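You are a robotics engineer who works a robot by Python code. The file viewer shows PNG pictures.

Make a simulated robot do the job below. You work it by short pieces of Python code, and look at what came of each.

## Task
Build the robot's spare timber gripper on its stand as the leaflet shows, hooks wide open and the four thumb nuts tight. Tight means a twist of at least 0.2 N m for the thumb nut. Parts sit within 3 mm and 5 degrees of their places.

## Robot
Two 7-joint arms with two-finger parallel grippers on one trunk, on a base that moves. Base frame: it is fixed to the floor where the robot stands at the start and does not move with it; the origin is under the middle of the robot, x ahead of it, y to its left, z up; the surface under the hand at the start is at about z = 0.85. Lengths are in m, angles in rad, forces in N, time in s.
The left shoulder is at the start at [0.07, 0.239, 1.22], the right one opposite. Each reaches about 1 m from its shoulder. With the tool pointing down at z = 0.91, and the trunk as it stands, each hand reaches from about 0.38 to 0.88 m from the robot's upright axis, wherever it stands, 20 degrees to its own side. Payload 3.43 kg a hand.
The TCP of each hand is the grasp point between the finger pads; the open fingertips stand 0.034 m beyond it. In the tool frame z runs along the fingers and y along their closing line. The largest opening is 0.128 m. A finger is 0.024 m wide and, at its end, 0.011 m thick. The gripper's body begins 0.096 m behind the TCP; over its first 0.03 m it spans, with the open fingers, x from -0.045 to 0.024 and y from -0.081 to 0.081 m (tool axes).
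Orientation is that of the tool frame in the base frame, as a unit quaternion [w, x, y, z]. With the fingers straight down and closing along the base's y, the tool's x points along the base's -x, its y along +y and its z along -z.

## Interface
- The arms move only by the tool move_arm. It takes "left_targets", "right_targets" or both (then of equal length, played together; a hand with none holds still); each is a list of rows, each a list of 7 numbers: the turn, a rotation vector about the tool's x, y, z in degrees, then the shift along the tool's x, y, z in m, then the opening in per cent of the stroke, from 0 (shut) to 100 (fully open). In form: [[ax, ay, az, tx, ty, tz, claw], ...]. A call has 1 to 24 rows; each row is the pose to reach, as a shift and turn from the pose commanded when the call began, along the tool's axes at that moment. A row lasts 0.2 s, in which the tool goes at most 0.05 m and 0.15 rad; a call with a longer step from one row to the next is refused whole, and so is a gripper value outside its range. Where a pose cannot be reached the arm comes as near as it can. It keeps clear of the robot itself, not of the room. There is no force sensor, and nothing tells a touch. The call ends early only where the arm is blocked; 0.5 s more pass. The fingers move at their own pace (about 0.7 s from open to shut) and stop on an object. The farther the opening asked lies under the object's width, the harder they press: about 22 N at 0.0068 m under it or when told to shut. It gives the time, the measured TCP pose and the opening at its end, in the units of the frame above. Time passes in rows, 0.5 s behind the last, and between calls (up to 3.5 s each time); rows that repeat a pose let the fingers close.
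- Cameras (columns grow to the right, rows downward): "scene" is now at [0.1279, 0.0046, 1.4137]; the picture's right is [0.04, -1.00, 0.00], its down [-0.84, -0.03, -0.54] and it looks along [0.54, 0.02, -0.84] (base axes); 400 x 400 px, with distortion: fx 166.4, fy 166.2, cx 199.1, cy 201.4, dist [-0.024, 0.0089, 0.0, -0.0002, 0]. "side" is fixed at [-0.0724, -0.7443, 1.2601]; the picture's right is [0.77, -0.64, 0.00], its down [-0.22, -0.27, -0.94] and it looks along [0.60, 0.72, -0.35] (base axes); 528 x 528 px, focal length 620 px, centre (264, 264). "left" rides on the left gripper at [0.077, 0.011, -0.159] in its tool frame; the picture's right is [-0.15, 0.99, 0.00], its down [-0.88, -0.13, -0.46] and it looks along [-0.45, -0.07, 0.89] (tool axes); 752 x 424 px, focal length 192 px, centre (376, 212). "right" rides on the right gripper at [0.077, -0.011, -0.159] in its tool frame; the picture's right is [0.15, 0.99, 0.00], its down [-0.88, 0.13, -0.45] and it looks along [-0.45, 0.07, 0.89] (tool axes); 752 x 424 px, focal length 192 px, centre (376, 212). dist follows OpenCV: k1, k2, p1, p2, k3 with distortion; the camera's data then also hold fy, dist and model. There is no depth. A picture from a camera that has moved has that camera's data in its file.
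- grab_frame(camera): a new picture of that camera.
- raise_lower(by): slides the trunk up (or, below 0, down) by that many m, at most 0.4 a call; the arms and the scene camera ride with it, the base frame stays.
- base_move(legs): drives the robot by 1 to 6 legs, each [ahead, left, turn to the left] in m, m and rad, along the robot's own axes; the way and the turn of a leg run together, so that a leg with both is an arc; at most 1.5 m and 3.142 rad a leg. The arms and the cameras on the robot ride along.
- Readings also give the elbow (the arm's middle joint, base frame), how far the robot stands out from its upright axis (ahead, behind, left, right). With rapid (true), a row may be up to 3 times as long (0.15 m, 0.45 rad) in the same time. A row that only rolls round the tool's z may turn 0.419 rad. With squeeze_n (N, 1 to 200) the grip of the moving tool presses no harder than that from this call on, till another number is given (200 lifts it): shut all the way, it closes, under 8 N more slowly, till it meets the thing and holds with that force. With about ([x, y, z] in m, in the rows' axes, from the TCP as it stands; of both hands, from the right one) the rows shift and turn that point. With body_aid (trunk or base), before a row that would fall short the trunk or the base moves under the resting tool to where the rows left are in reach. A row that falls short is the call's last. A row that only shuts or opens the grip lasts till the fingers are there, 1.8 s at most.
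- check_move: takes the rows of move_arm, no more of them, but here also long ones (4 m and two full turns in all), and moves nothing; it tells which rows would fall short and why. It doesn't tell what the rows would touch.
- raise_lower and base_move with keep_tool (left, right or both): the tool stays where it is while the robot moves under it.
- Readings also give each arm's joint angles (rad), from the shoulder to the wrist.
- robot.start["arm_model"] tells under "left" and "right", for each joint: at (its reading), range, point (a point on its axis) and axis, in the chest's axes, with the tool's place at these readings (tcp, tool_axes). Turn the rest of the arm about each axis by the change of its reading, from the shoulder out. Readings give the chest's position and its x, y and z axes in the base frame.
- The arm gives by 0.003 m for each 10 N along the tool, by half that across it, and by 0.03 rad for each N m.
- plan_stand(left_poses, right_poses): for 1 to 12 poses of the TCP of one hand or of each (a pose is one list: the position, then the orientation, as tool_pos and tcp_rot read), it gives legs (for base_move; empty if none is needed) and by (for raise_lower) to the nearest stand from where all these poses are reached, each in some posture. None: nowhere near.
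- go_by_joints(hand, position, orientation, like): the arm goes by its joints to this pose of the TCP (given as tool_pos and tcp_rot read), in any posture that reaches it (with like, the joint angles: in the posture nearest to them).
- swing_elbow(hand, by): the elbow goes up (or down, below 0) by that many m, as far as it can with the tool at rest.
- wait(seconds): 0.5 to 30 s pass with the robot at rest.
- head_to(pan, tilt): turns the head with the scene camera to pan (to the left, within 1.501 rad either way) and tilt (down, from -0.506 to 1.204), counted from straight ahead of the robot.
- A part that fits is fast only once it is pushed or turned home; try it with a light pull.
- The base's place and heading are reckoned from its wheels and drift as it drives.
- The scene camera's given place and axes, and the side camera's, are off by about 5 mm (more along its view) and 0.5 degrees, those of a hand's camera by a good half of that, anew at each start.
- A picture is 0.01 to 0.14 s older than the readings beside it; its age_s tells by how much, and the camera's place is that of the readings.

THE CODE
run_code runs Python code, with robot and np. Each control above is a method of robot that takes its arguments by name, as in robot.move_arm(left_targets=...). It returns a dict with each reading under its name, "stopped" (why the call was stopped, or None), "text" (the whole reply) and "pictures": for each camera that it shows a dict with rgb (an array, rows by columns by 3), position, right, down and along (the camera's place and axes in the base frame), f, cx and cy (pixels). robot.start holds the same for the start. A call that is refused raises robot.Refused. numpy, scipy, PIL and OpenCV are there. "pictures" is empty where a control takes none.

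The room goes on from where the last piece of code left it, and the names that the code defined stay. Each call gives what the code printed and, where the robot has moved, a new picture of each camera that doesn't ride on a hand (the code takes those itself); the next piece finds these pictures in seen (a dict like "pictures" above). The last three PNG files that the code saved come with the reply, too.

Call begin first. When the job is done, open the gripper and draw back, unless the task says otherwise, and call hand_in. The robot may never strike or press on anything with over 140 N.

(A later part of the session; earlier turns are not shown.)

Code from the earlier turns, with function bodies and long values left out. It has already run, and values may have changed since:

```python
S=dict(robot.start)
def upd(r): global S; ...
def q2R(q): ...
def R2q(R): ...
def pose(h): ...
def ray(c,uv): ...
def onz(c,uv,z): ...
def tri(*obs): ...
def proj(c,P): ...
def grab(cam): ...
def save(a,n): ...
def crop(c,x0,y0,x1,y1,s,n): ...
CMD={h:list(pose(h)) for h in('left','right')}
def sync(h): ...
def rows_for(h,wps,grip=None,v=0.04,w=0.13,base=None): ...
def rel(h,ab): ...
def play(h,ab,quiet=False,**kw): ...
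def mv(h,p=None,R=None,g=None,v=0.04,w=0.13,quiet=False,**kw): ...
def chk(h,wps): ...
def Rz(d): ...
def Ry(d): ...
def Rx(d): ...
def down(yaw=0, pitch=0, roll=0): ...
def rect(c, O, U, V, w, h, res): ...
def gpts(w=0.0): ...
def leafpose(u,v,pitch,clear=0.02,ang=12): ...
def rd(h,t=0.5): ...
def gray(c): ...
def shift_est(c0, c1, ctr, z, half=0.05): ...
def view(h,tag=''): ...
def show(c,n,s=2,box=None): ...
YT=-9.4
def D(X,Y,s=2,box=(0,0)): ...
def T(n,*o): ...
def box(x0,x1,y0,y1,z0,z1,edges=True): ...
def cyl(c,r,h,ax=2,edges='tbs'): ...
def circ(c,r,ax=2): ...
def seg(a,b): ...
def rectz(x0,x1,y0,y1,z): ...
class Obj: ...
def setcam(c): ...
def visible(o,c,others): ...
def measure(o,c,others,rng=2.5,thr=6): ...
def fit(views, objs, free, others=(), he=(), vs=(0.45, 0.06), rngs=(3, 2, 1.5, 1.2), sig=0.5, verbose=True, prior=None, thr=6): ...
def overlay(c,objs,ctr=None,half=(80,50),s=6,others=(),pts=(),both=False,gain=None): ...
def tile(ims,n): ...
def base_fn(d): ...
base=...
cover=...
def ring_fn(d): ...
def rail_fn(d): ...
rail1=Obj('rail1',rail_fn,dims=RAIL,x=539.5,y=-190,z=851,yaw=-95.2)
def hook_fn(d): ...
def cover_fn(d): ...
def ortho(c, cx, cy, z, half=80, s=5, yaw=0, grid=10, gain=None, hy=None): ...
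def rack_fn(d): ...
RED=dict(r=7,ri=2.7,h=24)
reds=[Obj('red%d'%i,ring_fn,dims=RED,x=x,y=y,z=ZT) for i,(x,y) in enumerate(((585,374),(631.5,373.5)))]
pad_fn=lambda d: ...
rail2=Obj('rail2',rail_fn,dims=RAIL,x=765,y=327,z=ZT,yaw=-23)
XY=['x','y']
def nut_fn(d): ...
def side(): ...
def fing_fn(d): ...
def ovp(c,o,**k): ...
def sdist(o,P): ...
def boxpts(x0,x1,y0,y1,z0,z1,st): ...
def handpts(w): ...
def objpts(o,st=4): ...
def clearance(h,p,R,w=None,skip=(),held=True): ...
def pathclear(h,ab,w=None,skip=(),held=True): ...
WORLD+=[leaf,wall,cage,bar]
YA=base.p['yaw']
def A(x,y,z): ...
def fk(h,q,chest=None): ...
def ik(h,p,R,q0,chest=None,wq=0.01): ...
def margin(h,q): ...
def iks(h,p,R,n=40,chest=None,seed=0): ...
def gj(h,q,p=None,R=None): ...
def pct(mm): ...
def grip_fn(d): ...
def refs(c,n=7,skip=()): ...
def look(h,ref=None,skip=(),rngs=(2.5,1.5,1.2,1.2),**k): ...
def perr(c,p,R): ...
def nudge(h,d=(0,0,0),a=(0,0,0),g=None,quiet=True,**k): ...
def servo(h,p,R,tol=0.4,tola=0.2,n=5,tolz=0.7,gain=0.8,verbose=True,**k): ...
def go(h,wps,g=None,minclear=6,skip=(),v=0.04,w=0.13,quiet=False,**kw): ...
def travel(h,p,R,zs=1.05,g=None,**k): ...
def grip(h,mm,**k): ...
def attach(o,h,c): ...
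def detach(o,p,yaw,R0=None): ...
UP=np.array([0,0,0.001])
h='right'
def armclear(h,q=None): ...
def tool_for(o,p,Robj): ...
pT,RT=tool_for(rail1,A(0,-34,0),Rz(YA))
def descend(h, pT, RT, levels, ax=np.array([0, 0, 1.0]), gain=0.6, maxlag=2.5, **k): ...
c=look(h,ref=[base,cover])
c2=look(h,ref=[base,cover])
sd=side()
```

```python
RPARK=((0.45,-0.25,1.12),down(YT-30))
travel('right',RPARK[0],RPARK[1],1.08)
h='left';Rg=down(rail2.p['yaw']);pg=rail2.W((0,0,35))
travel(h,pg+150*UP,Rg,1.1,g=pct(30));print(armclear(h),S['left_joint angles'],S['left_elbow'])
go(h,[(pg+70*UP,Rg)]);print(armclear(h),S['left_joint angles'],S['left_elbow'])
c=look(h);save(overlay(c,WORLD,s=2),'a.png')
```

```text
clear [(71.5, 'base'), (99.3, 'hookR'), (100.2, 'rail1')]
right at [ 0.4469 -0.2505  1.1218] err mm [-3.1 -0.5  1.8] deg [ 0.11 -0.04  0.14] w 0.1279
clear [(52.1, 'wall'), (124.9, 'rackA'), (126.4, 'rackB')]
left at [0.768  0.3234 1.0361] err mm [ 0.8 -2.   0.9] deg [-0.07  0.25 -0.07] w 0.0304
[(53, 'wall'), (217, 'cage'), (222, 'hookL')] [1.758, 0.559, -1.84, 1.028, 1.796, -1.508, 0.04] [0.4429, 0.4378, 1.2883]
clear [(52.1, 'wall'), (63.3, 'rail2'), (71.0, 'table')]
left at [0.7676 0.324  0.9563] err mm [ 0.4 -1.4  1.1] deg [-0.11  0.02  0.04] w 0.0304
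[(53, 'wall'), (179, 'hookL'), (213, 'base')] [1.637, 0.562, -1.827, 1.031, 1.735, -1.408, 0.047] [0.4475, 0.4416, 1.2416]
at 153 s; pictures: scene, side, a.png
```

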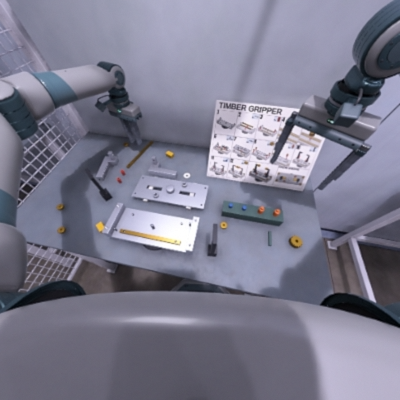

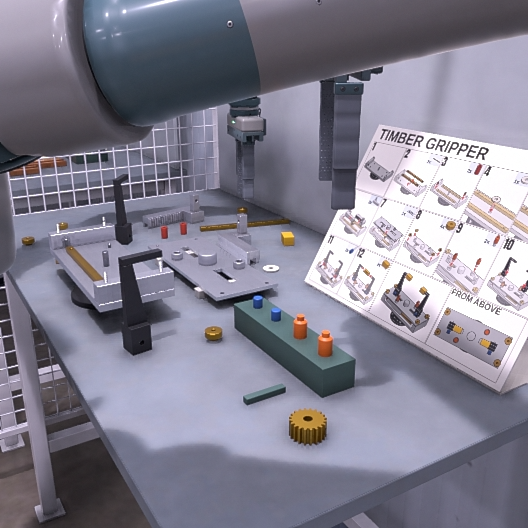

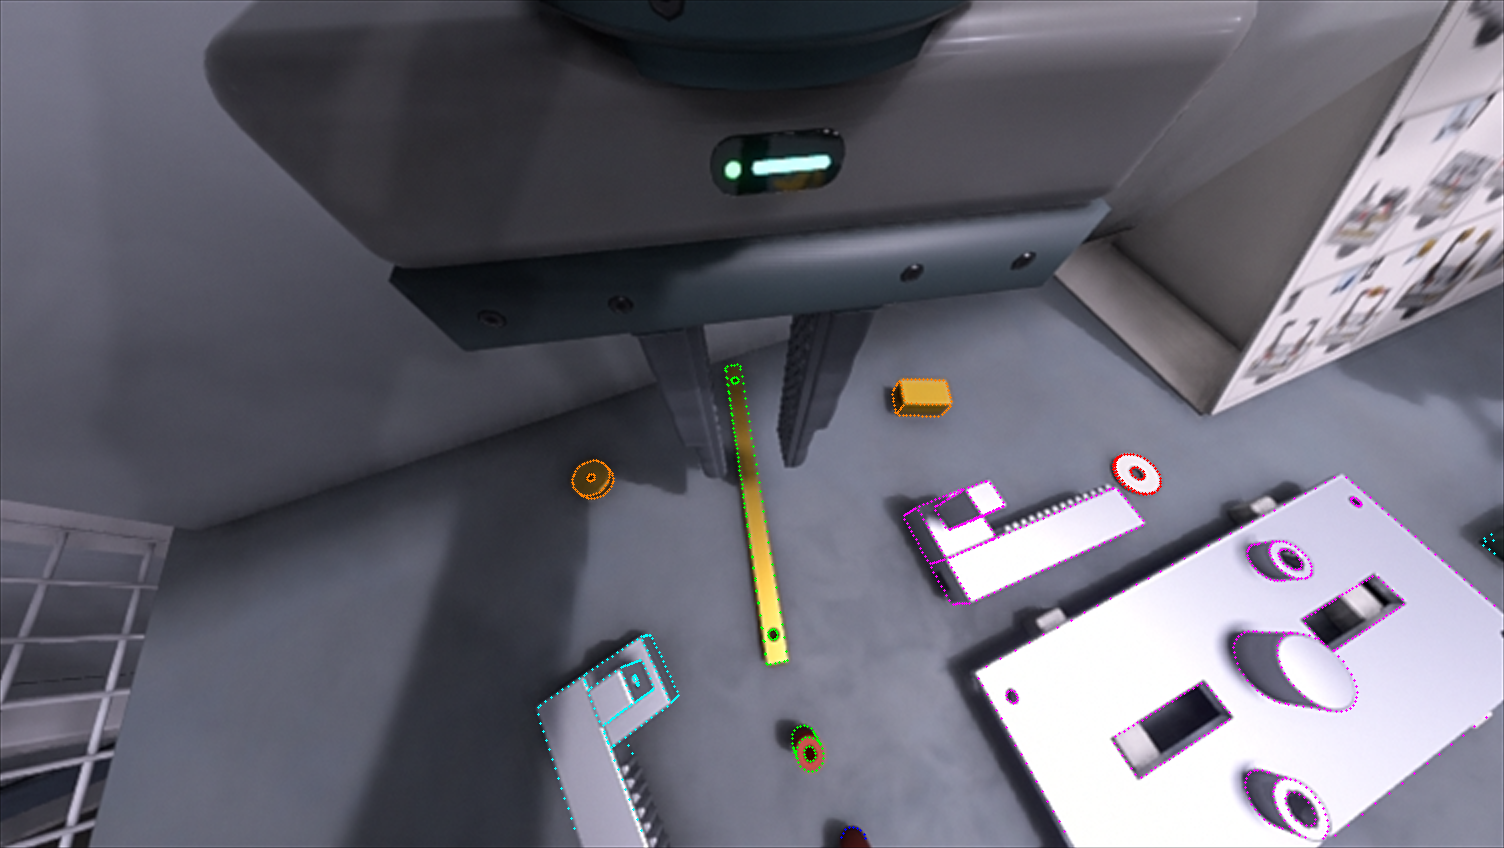

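```python
def pick(h,o,pg,Rg,hover=12,lift=25,keys=('x','y','yaw'),squeeze=None,close=0,minclear=0,tol=0.5):
    if np.linalg.norm(CMD[h][0]-pg-hover*UP)>0.004: go(h,[(pg+hover*UP,Rg)],minclear=minclear,v=0.025)
    c=servo(h,pg+hover*UP,Rg,tol=tol,tola=0.35,n=3)
    e,a=perr(c,pg,Rg);nudge(h,(e[0]*0.5,e[1]*0.5,e[2]),v=0.008)
    c=look(h);e,a=perr(c,pg,Rg);print('at grasp',e,a)
    if np.abs(e).max()>0.7:
        nudge(h,e*0.8);c=look(h);print('at grasp',*perr(c,pg,Rg))
    w=grip(h,close,**({'squeeze_n':squeeze} if squeeze else {}))
    c=look(h,skip=[o]);print('gripped',w,*perr(c,pg,Rg))
    attach(o,h,c)
    nudge(h,(0,0,lift),v=0.01)
    c=look(h);print('expected',np.round([o.p[k] for k in 'xyz'],2),'w',S[h+'_grip_width'])
    if keys: fit([c],[o],{o:list(keys)},others=WORLD,vs=None,rngs=(2.5,1.5,1.2,1.2))
    return c
c=pick(h,rail2,pg,Rg)
save(overlay(c,[rail2],c['TP']+c['TR']@[0.03,0,0.03],(60,110),5,others=WORLD,both=True),'a.png')
print(armclear(h))
```

```text
clear [(10.3, 'rail2'), (13.0, 'table'), (52.1, 'wall')]
left at [0.7674 0.3252 0.8979] err mm [ 0.2 -0.2  0.7] deg [-0.2   0.16 -0.18] w 0.0304
  servo [ 0.06  0.05 -0.71] [ 0.22 -0.12  0.05]
  servo [-0.05 -0.09 -0.36] [ 0.21 -0.09  0.03]
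at grasp [-0.6591 -0.1317  1.2449] [ 0.131  -0.0927  0.0392]
at grasp [-0.3425  0.4095 -0.1647] [0.1857 0.0006 0.0048]
gripped 11.4 [-0.3864  0.5076 -0.3297] [-0.2576  0.0479 -0.024 ]
expected [ 0.52  0.16 35.33] w 0.0114
n 73 med|r| 0.17
  rail2 x=-0.10(0.15) y=-0.05(0.12) yaw=0.22(0.10)
[(53, 'wall'), (147, 'hookL'), (199, 'base')]
at 158 s; pictures: scene, side, a.png
```

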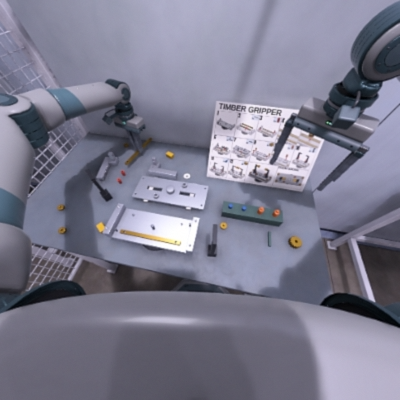

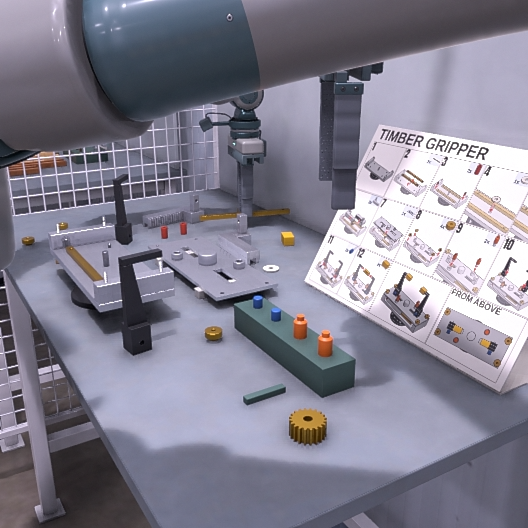

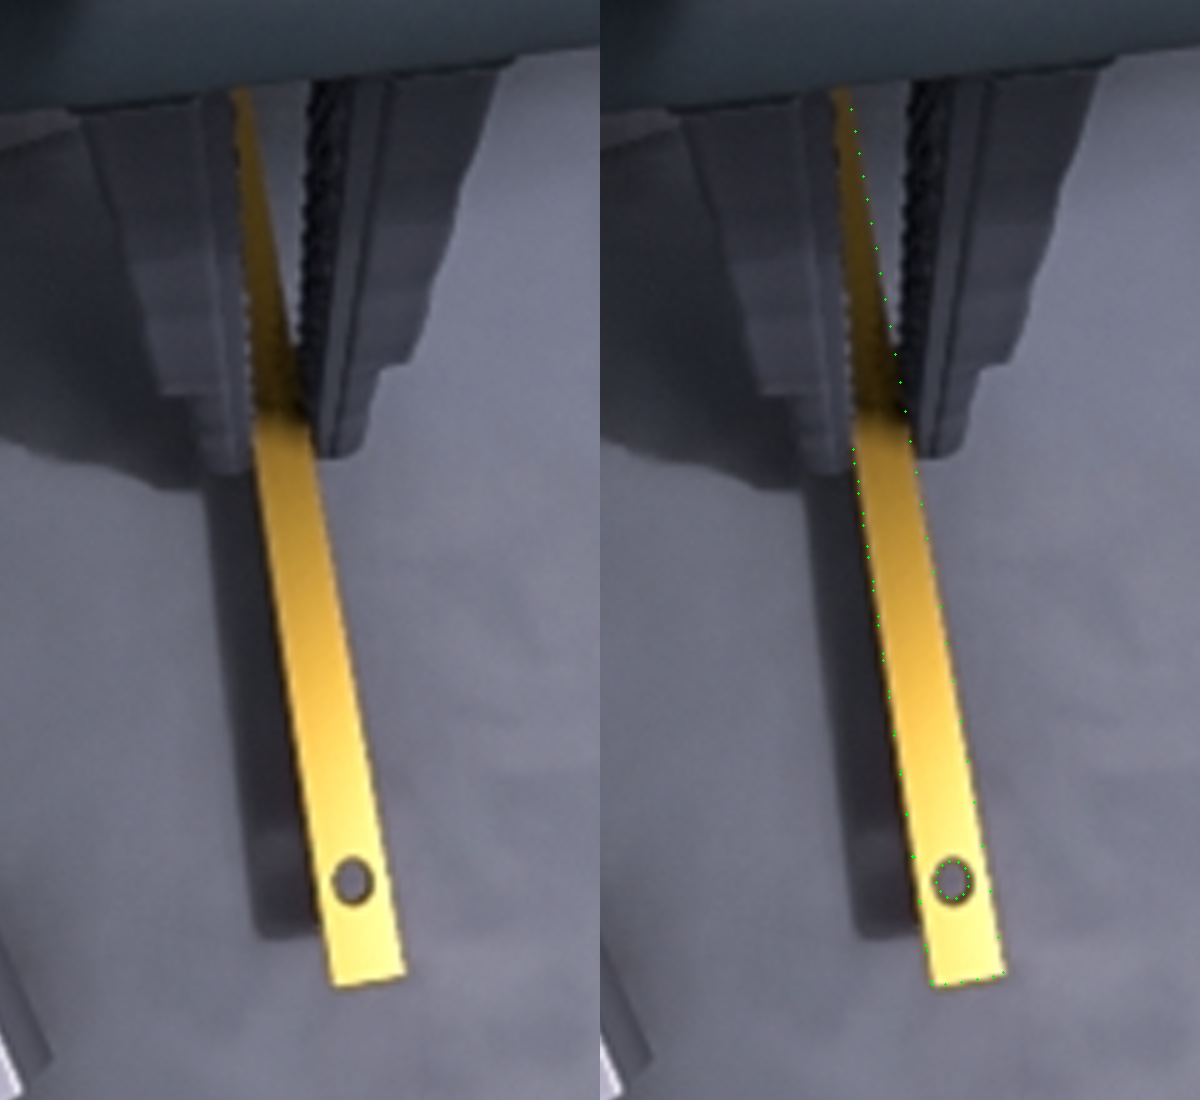

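```python
def trunk(by):
    r=upd(robot.raise_lower(by=float(by)))
    for k in CMD: CMD[k][0]=CMD[k][0]+np.array([0,0,by])
    print('trunk',S['chest position'],[np.round((pose(k)[0]-CMD[k][0])*1000,1) for k in CMD])
go(h,[(CMD[h][0]+np.array([-0.02,0,0.07]),None),((0.6,0.2,1.0),down(-70))])
trunk(0.13)
pT,RT=tool_for(rail2,A(0,34,0),Rz(YA))
go(h,[((0.45,0.17,1.04),RT),(pT+50*UP,RT),(pT+13*UP,RT)],minclear=4)
print(armclear(h),S['left_joint angles'],S['stands out'])
c=servo(h,pT+10*UP,RT,tol=0.35,tola=0.25,n=5,ref=[base,cover,rail1])
save(overlay(c,[rail2,base],s=2,others=WORLD),'a.png')
save(overlay(c,[rail2,base],A(-90,34,6),(30,30),12,others=WORLD,both=True,pts=[A(-90,34,6)]),'b.png')
```

```text
clear [(16.0, 'wall'), (31.6, 'red1'), (36.1, 'table')]
left at [0.6002 0.2    1.0014] err mm [0.2 0.  1.4] deg [0.16 0.03 0.04] w 0.0114
trunk [0.0047, -0.0003, 1.3631] [array([ 0.5,  0.2, -0.9]), array([-3.7, -2.2,  0.9])]
clear [(7.0, 'base'), (45.2, 'rail1'), (64.9, 'table')]
left at [0.3816 0.1624 0.949 ] err mm [-0.8 -0.1 -1.4] deg [ 0.21 -0.   -0.11] w 0.0114
[(151, 'base'), (180, 'cage'), (189, 'hookR')] [1.412, 0.665, -2.012, 2.363, 1.077, -1.302, 0.061] [0.509, 0.299, 0.561, 0.639]
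  servo [ 0.77  0.08 -1.5 ] [-0.14 -0.16 -0.01]
  servo [ 0.27 -0.26 -1.15] [-0.21 -0.12  0.05]
  servo [ 0.24 -0.16  0.71] [ 0.18 -0.09  0.05]
  servo [-0.39  0.2   0.43] [0.23 0.46 0.02]
  servo [-0.36  0.62 -1.1 ] [-0.29 -0.2   0.05]
  servo [-0.67 -1.31 -1.07] [0.2  0.19 0.08]
at 168 s; pictures: scene, side, a.png, b.png
```

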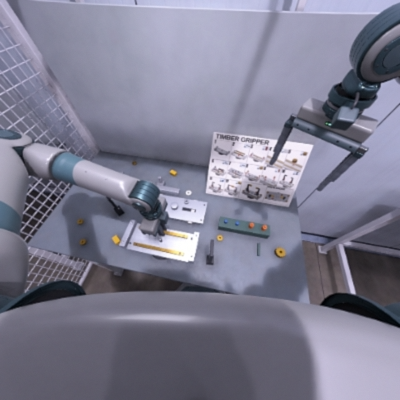

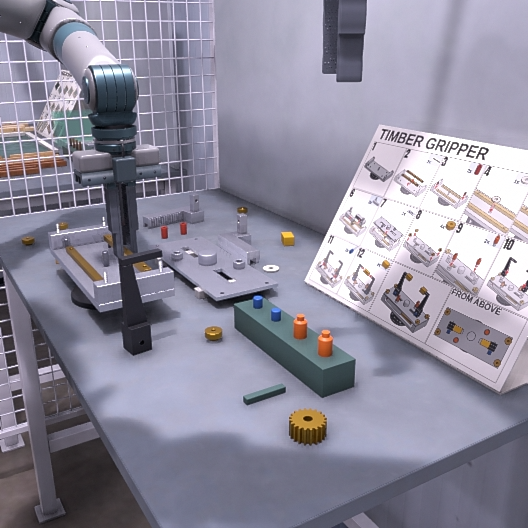

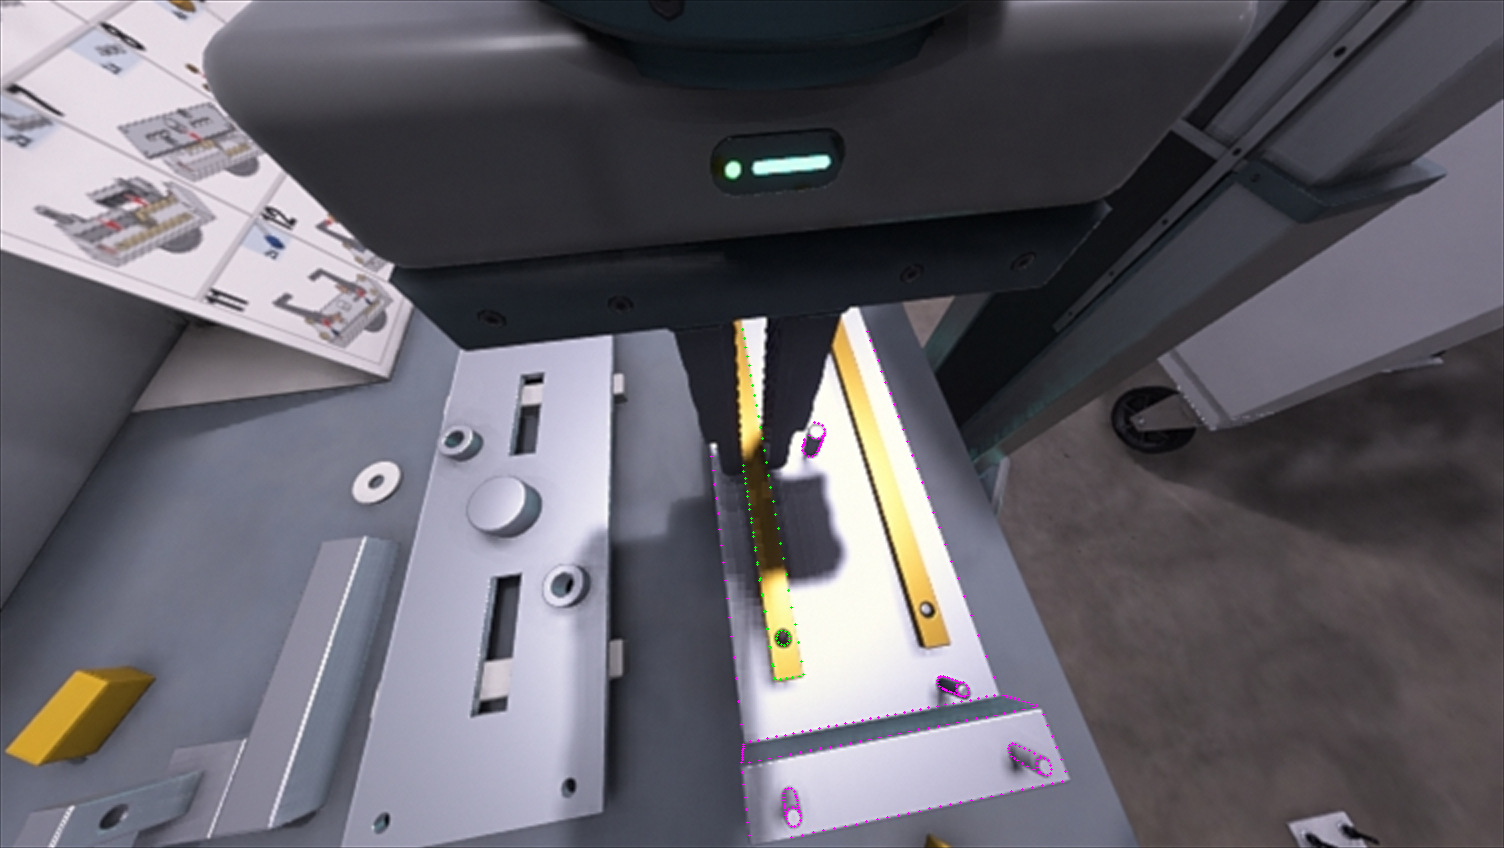

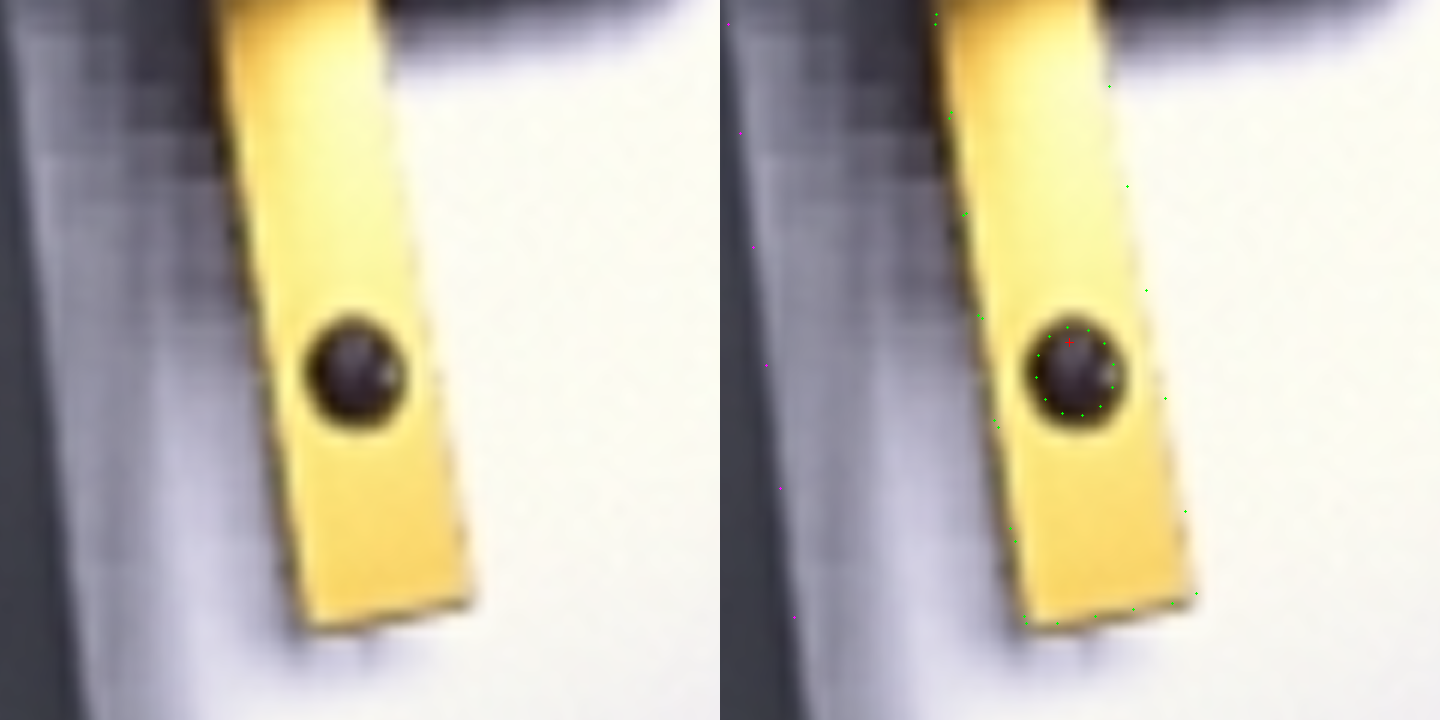

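```python
def servo(h,p,R,tol=0.4,tola=0.35,n=5,tolz=1.0,gain=0.65,verbose=True,tolyaw=None,ax=np.array([0,0,1.]),**k):
    ta=np.array([tola,tola,tolyaw or tola])
    for i in range(n+1):
        c=look(h,**k);e,a=perr(c,p,R);ez=e@ax;lat=e-ez*ax
        if verbose: print('  servo',np.round(e,2),np.round(a,2))
        if (np.linalg.norm(lat)<tol and abs(ez)<tolz and (np.abs(a)<ta).all()) or i==n: break
        assert np.abs(e).max()<8
        nudge(h,lat*(gain if np.linalg.norm(lat)<1.5 else 0.9)+ax*ez*0.8*(abs(ez)>tolz),a*0.6*(np.abs(a)>ta))
    return c
REF=[base,cover,rail1]
c=servo(h,pT+9.5*UP,RT,tol=0.45,tolyaw=0.2,n=6,ref=REF)
c,lag=descend(h,pT,RT,[7.5,6,4,2,0,-1.5,-3],ref=REF,maxlag=3,gain=0.5)
save(overlay(c,[rail2,base],A(-90,34,6),(30,30),12,others=WORLD,both=True,pts=[A(-90,34,6)]),'b.png')
sd=side();save(overlay(sd,[base],A(0,0,0),(70,60),6,others=WORLD,both=True),'c.png')
```

```text
servo [-0.66 -1.32 -1.58] [0.2  0.19 0.08]
  servo [0.39 0.15 0.85] [0.11 0.15 0.02]
  aim 7.5 at 7.43 lag -0.07 lat [0.26 0.53 0.  ] ang [ 0.2   0.1  -0.01] w 0.0114
  aim 6.0 at 6.56 lag 0.56 lat [-0.23  0.03  0.  ] ang [ 0.11  0.1  -0.08] w 0.0114
  aim 4.0 at 4.51 lag 0.51 lat [-0.13  0.03  0.  ] ang [ 0.17  0.2  -0.  ] w 0.0114
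  aim 2.0 at 3.01 lag 1.01 lat [-0.27 -0.01  0.  ] ang [ 0.12  0.19 -0.03] w 0.0114
  aim 0.0 at 0.60 lag 0.60 lat [0.36 0.29 0.  ] ang [0.16 0.22 0.04] w 0.0114
  aim -1.5 at 0.42 lag 1.92 lat [0.21 0.6  0.  ] ang [ 0.07  0.21 -0.01] w 0.0114
  aim -3.0 at 0.23 lag 3.23 lat [0.21 0.7  0.  ] ang [ 0.01  0.2  -0.04] w 0.0114
  lagging
at 173 s; pictures: scene, side, b.png, c.png
```

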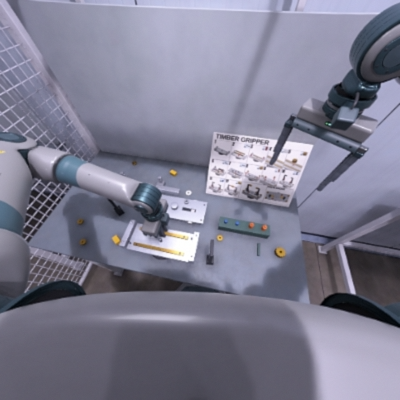

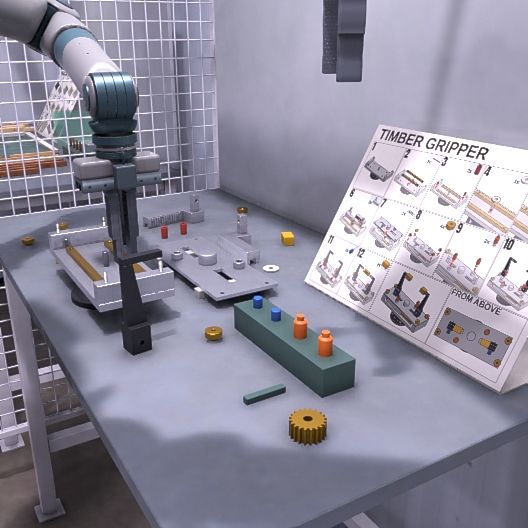

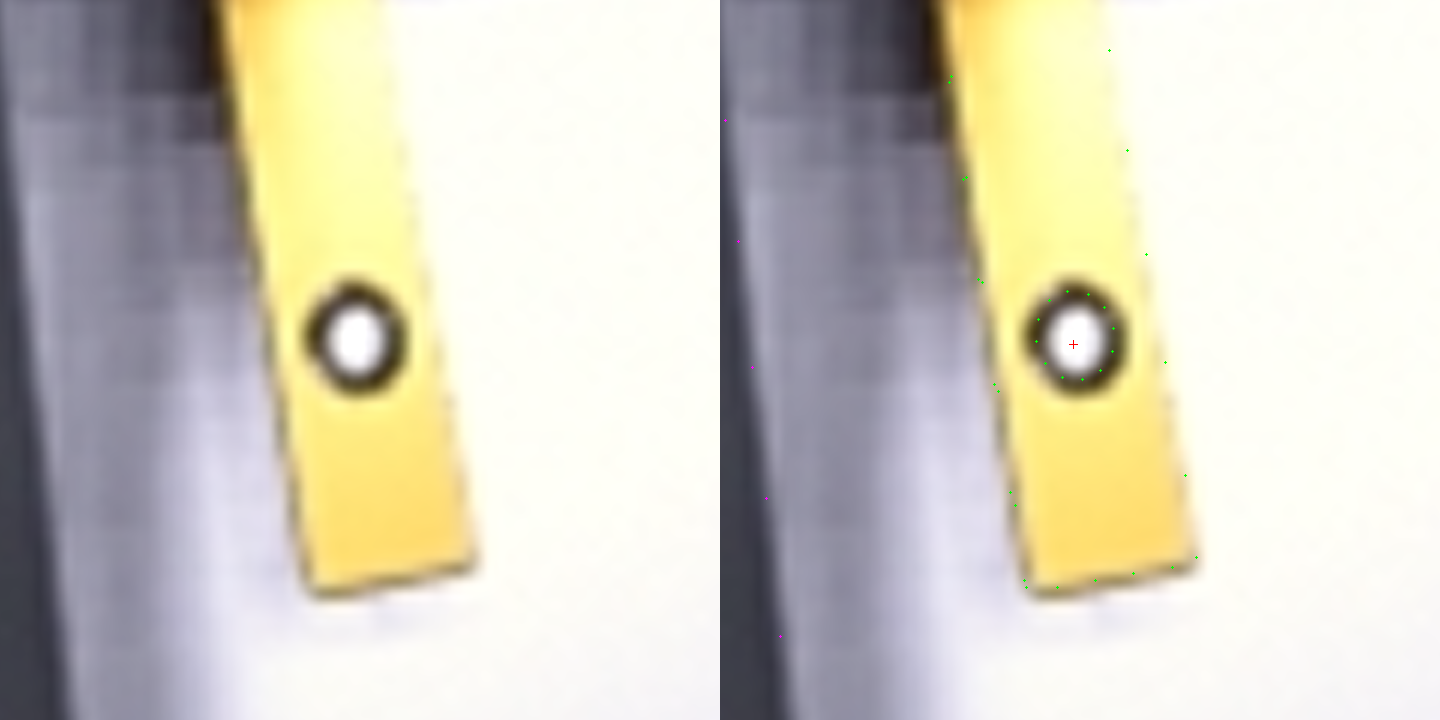

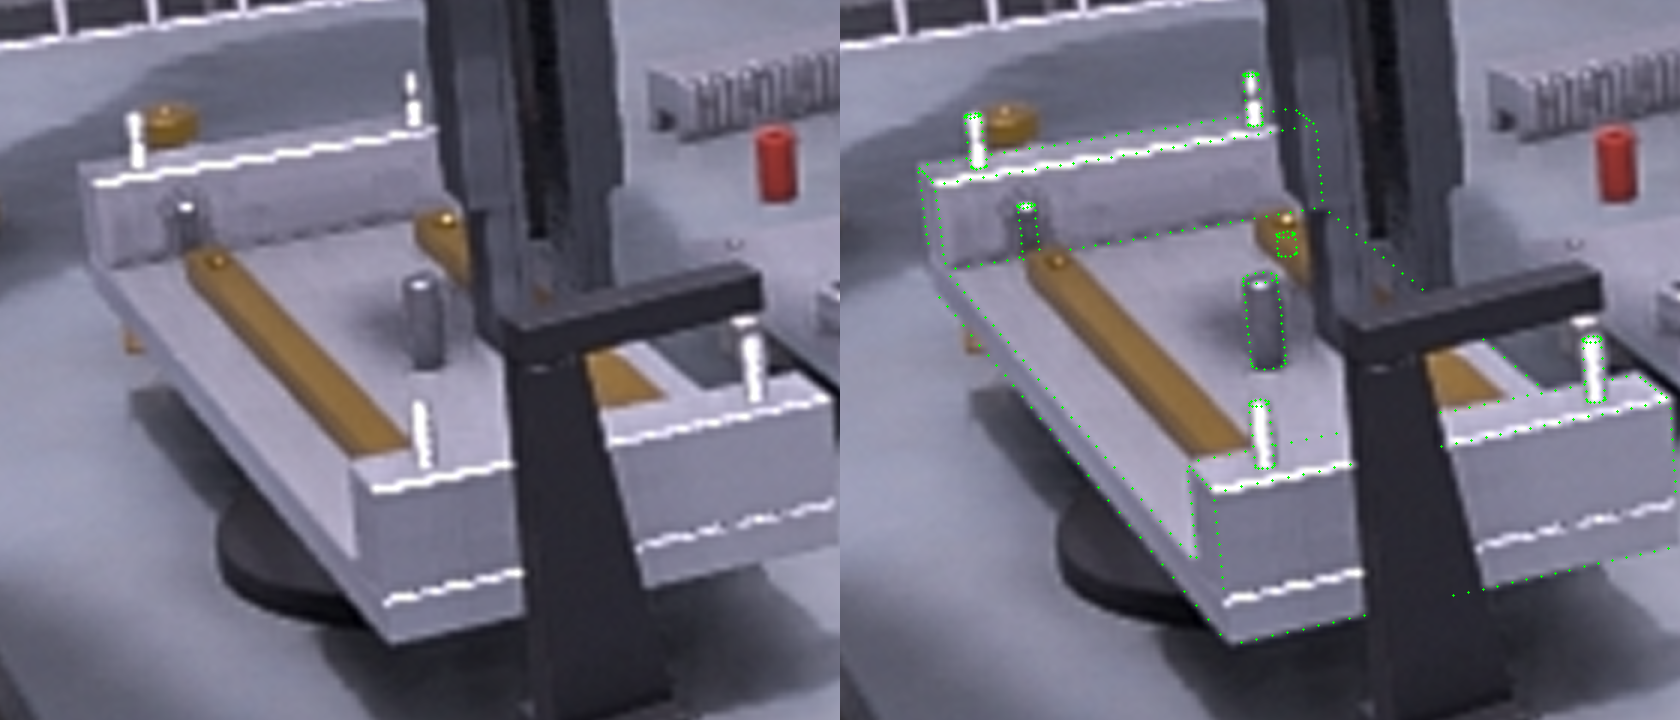

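```python
nudge(h,(0,0,2.5));grip(h,26);detach(rail2,A(0,34,0),YA)
nudge(h,(0,0,40),v=0.015);nudge(h,(0,0,40))
c2=look(h,ref=[base,cover]);sd=side()
fit([c2,sd],[rail2],{rail2:['x','y','z','yaw','ry']},others=WORLD,vs=None,rngs=(2,1.5,1.2));print(base.L(rail2.local()[0]))
save(overlay(c2,[rail2,base],A(0,0,6),(70,110),5,others=WORLD,both=True),'b.png')
rail2.p.update(ry=0,z=base.p['z']);rail1.p.update(ry=0,z=base.p['z'])
trunk(0.08)
o=reds[0];Rg=down(-48);pg=o.W((0,0,10+34))-Rg[:,0]*0.0062
travel(h,pg+60*UP,Rg,1.06,g=pct(28));print(armclear(h),S['left_joint angles'])
c=look(h);fit([c],reds,{r_:XY for r_ in reds},others=WORLD,vs=None,rngs=(1.5,1.2))
pg=o.W((0,0,10+34))-Rg[:,0]*0.0062
print(clearance(h,pg,Rg)[:4])
c=pick(h,o,pg,Rg,hover=18,keys=XY)
save(overlay(c,[o],c['TP']+c['TR']@[0.0,0,0.03],(30,30),12,others=WORLD,both=True),'a.png')
```

```text
n 185 med|r| 0.17
  rail2 x=382.82(0.10) y=163.07(0.25) z=902.36(0.22) yaw=-99.14(0.07) ry=0.10(0.17)
[-0.6698 34.18    0.2709]
trunk [0.0056, -0.0011, 1.4433] [array([-1.8,  1.7, -0.2]), array([-3.7, -2. ,  0.3])]
clear [(47.5, 'red0'), (48.1, 'red1'), (64.5, 'hookL')]
left at [0.5899 0.3738 0.9552] err mm [1.  2.4 1. ] deg [-0.1   0.05 -0.26] w 0.0278
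[(114, 'hookL'), (121, 'cage'), (214, 'base')] [1.353, 0.885, -1.934, 1.583, 1.403, -1.042, -0.073]
n 71 med|r| 0.09
  red0 x=584.87(0.14) y=376.01(0.17)
  red1 x=631.52(0.81) y=373.64(0.35)
[(7.2, 'red0'), (10.0, 'table'), (10.2, 'red1'), (51.0, 'hookL')]
clear [(8.7, 'red0'), (11.3, 'red1'), (28.0, 'table')]
left at [0.5876 0.3727 0.9127] err mm [-1.4  1.3  0.5] deg [-0.1   0.05 -0.26] w 0.0278
  servo [ 1.29 -0.81  0.28] [ 0.22 -0.15  0.24]
  servo [ 0.44 -0.12  0.22] [ 0.23 -0.07  0.27]
at grasp [-0.6383 -0.313  -0.6749] [ 0.1489 -0.1642  0.2308]
gripped 12.4 [-0.8359 -0.4707 -0.4813] [ 0.1967 -0.208   0.2145]
expected [ 6.41 -0.74 44.48] w 0.0124
n 43 med|r| 0.41
  red0 x=5.85(0.18) y=-0.68(0.19)
at 185 s; pictures: scene, side, b.png, a.png
```

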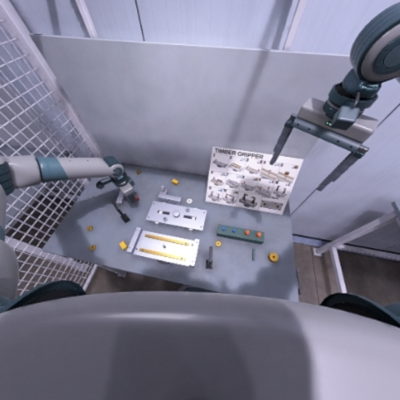

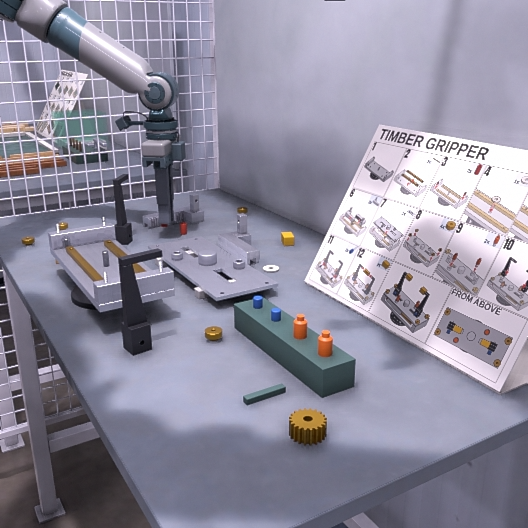

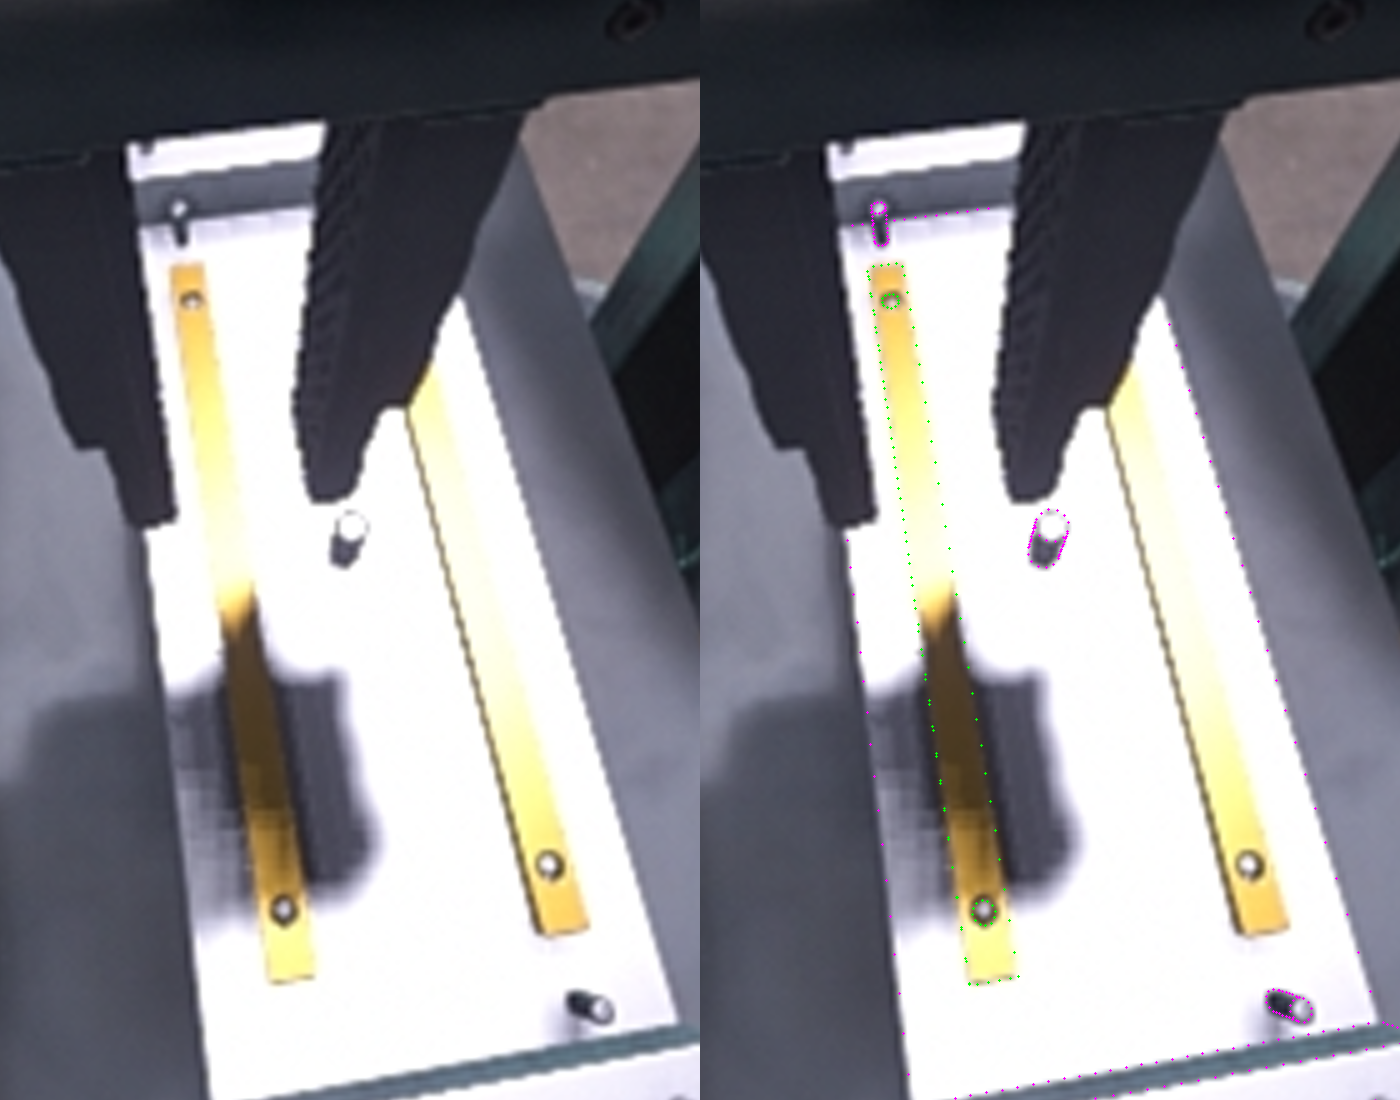

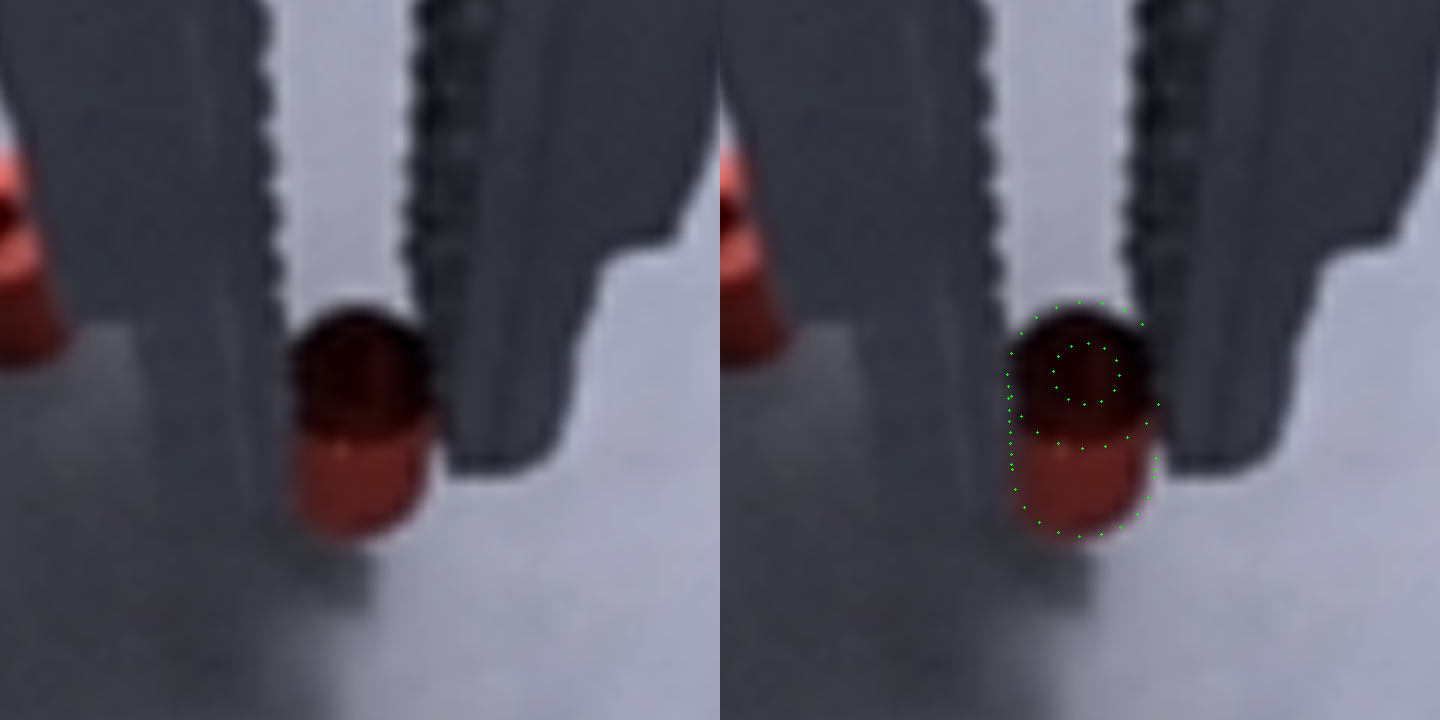

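```python
RED['r']=6.5;o.p.update(y=-0.3,x=6.2)
def tool_for_R(o,p,R,pl=(0,0,0)):
    # tool orientation given; put the object's local point pl at p
    t,Rl=o.local();return np.asarray(p)-R@(t+Rl@np.array(pl)/1000),R
RT=down(YA);pT,_=tool_for_R(o,A(-120.2,-34,0),RT)
travel(h,pT+60*UP,RT,1.06);print(armclear(h),S['left_joint angles'])
go(h,[(pT+31*UP,RT)],minclear=2,v=0.015)
REF=[base,cover,rail1,rail2]
c=servo(h,pT+29*UP,RT,ref=REF,n=2)
fit([c],[o],{o:XY},others=WORLD,vs=None,rngs=(1.5,1.2,1.2))
print(clearance(h,pT,RT,held=False)[:3])
save(overlay(c,[o,base,rail1],c['TP']+c['TR']@[0.01,0,0.03],(40,40),10,others=WORLD,both=True,pts=[A(-120.2,-34,18.3)]),'a.png')
sd=side();save(overlay(sd,[base],A(-120,-34,25),(30,30),12,others=WORLD,both=True),'c.png')
```

```text
Traceback (most recent call last):
  File "code35", line 7, in <module>
    travel(h,pT+60*UP,RT,1.06);print(armclear(h),S['left_joint angles'])
    ~~~~~~^^^^^^^^^^^^^^^^^^^^
RuntimeError: left hand would fall short: row 11 (row 11: joint 4 at its end (1 is at the shoulder); short by 0.01 m and 0.035 rad; another posture of the arm reaches the last pose; with body_aid the robot looks for a place from which the rows are in reach)
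at 185 s; pictures: scene, side
```

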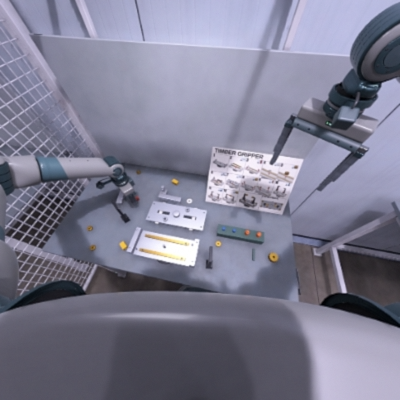

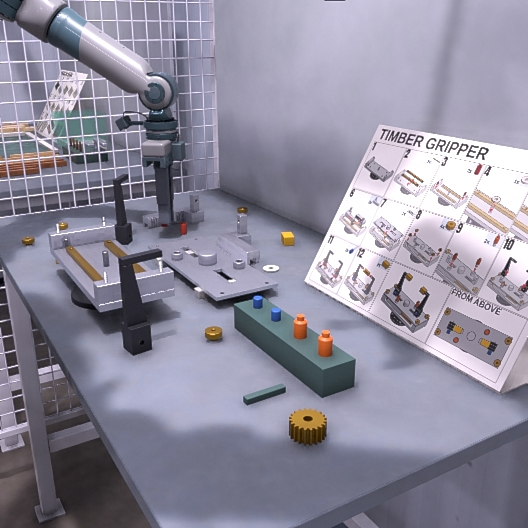

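```python
go(h,[(np.r_[CMD[h][0][:2],1.0],None),((0.56,0.27,1.01),down(-75)),((0.44,0.25,1.01),RT),(pT+55*UP,RT)]);print(armclear(h),S['left_joint angles'])
go(h,[(pT+31*UP,RT)],minclear=2,v=0.015)
REF=[base,cover,rail1,rail2]
c=servo(h,pT+29*UP,RT,ref=REF,n=2)
fit([c],[o],{o:XY},others=WORLD,vs=None,rngs=(1.5,1.2,1.2))
print(clearance(h,pT,RT,held=False)[:3],S['left_joint angles'])
save(overlay(c,[o,base,rail1],c['TP']+c['TR']@[0.01,0,0.03],(40,40),10,others=WORLD,both=True,pts=[A(-120.2,-34,18.3)]),'a.png')
sd=side();save(overlay(sd,[base],A(-120,-34,25),(30,30),12,others=WORLD,both=True),'c.png')
```

```text
clear [(17.4, 'base'), (25.1, 'red1'), (33.6, 'table')]
left at [0.333  0.2874 1.0025] err mm [-0.9  1.6  0.9] deg [-0.24  0.1  -0.06] w 0.0124
[(85, 'cage'), (187, 'base'), (222, 'hookL')] [1.353, 1.049, -2.115, 2.45, 0.901, -1.22, -0.176]
clear [(4.6, 'base'), (24.1, 'rail1'), (55.6, 'rail2')]
left at [0.3321 0.2884 0.9784] err mm [-1.8  2.6  0.8] deg [-0.24  0.1   0.02] w 0.0124
  servo [ 0.96 -1.99 -2.95] [ 0.13 -0.14  0.13]
  servo [ 0.71 -0.21 -1.23] [ 0.16 -0.16  0.05]
  servo [-0.95  0.6  -0.19] [ 0.14 -0.13  0.13]
n 41 med|r| 0.23
  red0 x=6.01(0.20) y=-0.11(0.14)
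[(2.2, 'base'), (2.2, 'rail1'), (44.6, 'rail2')] [1.311, 1.016, -2.142, 2.395, 0.848, -1.178, -0.162]
at 191 s; pictures: scene, side, a.png, c.png
```

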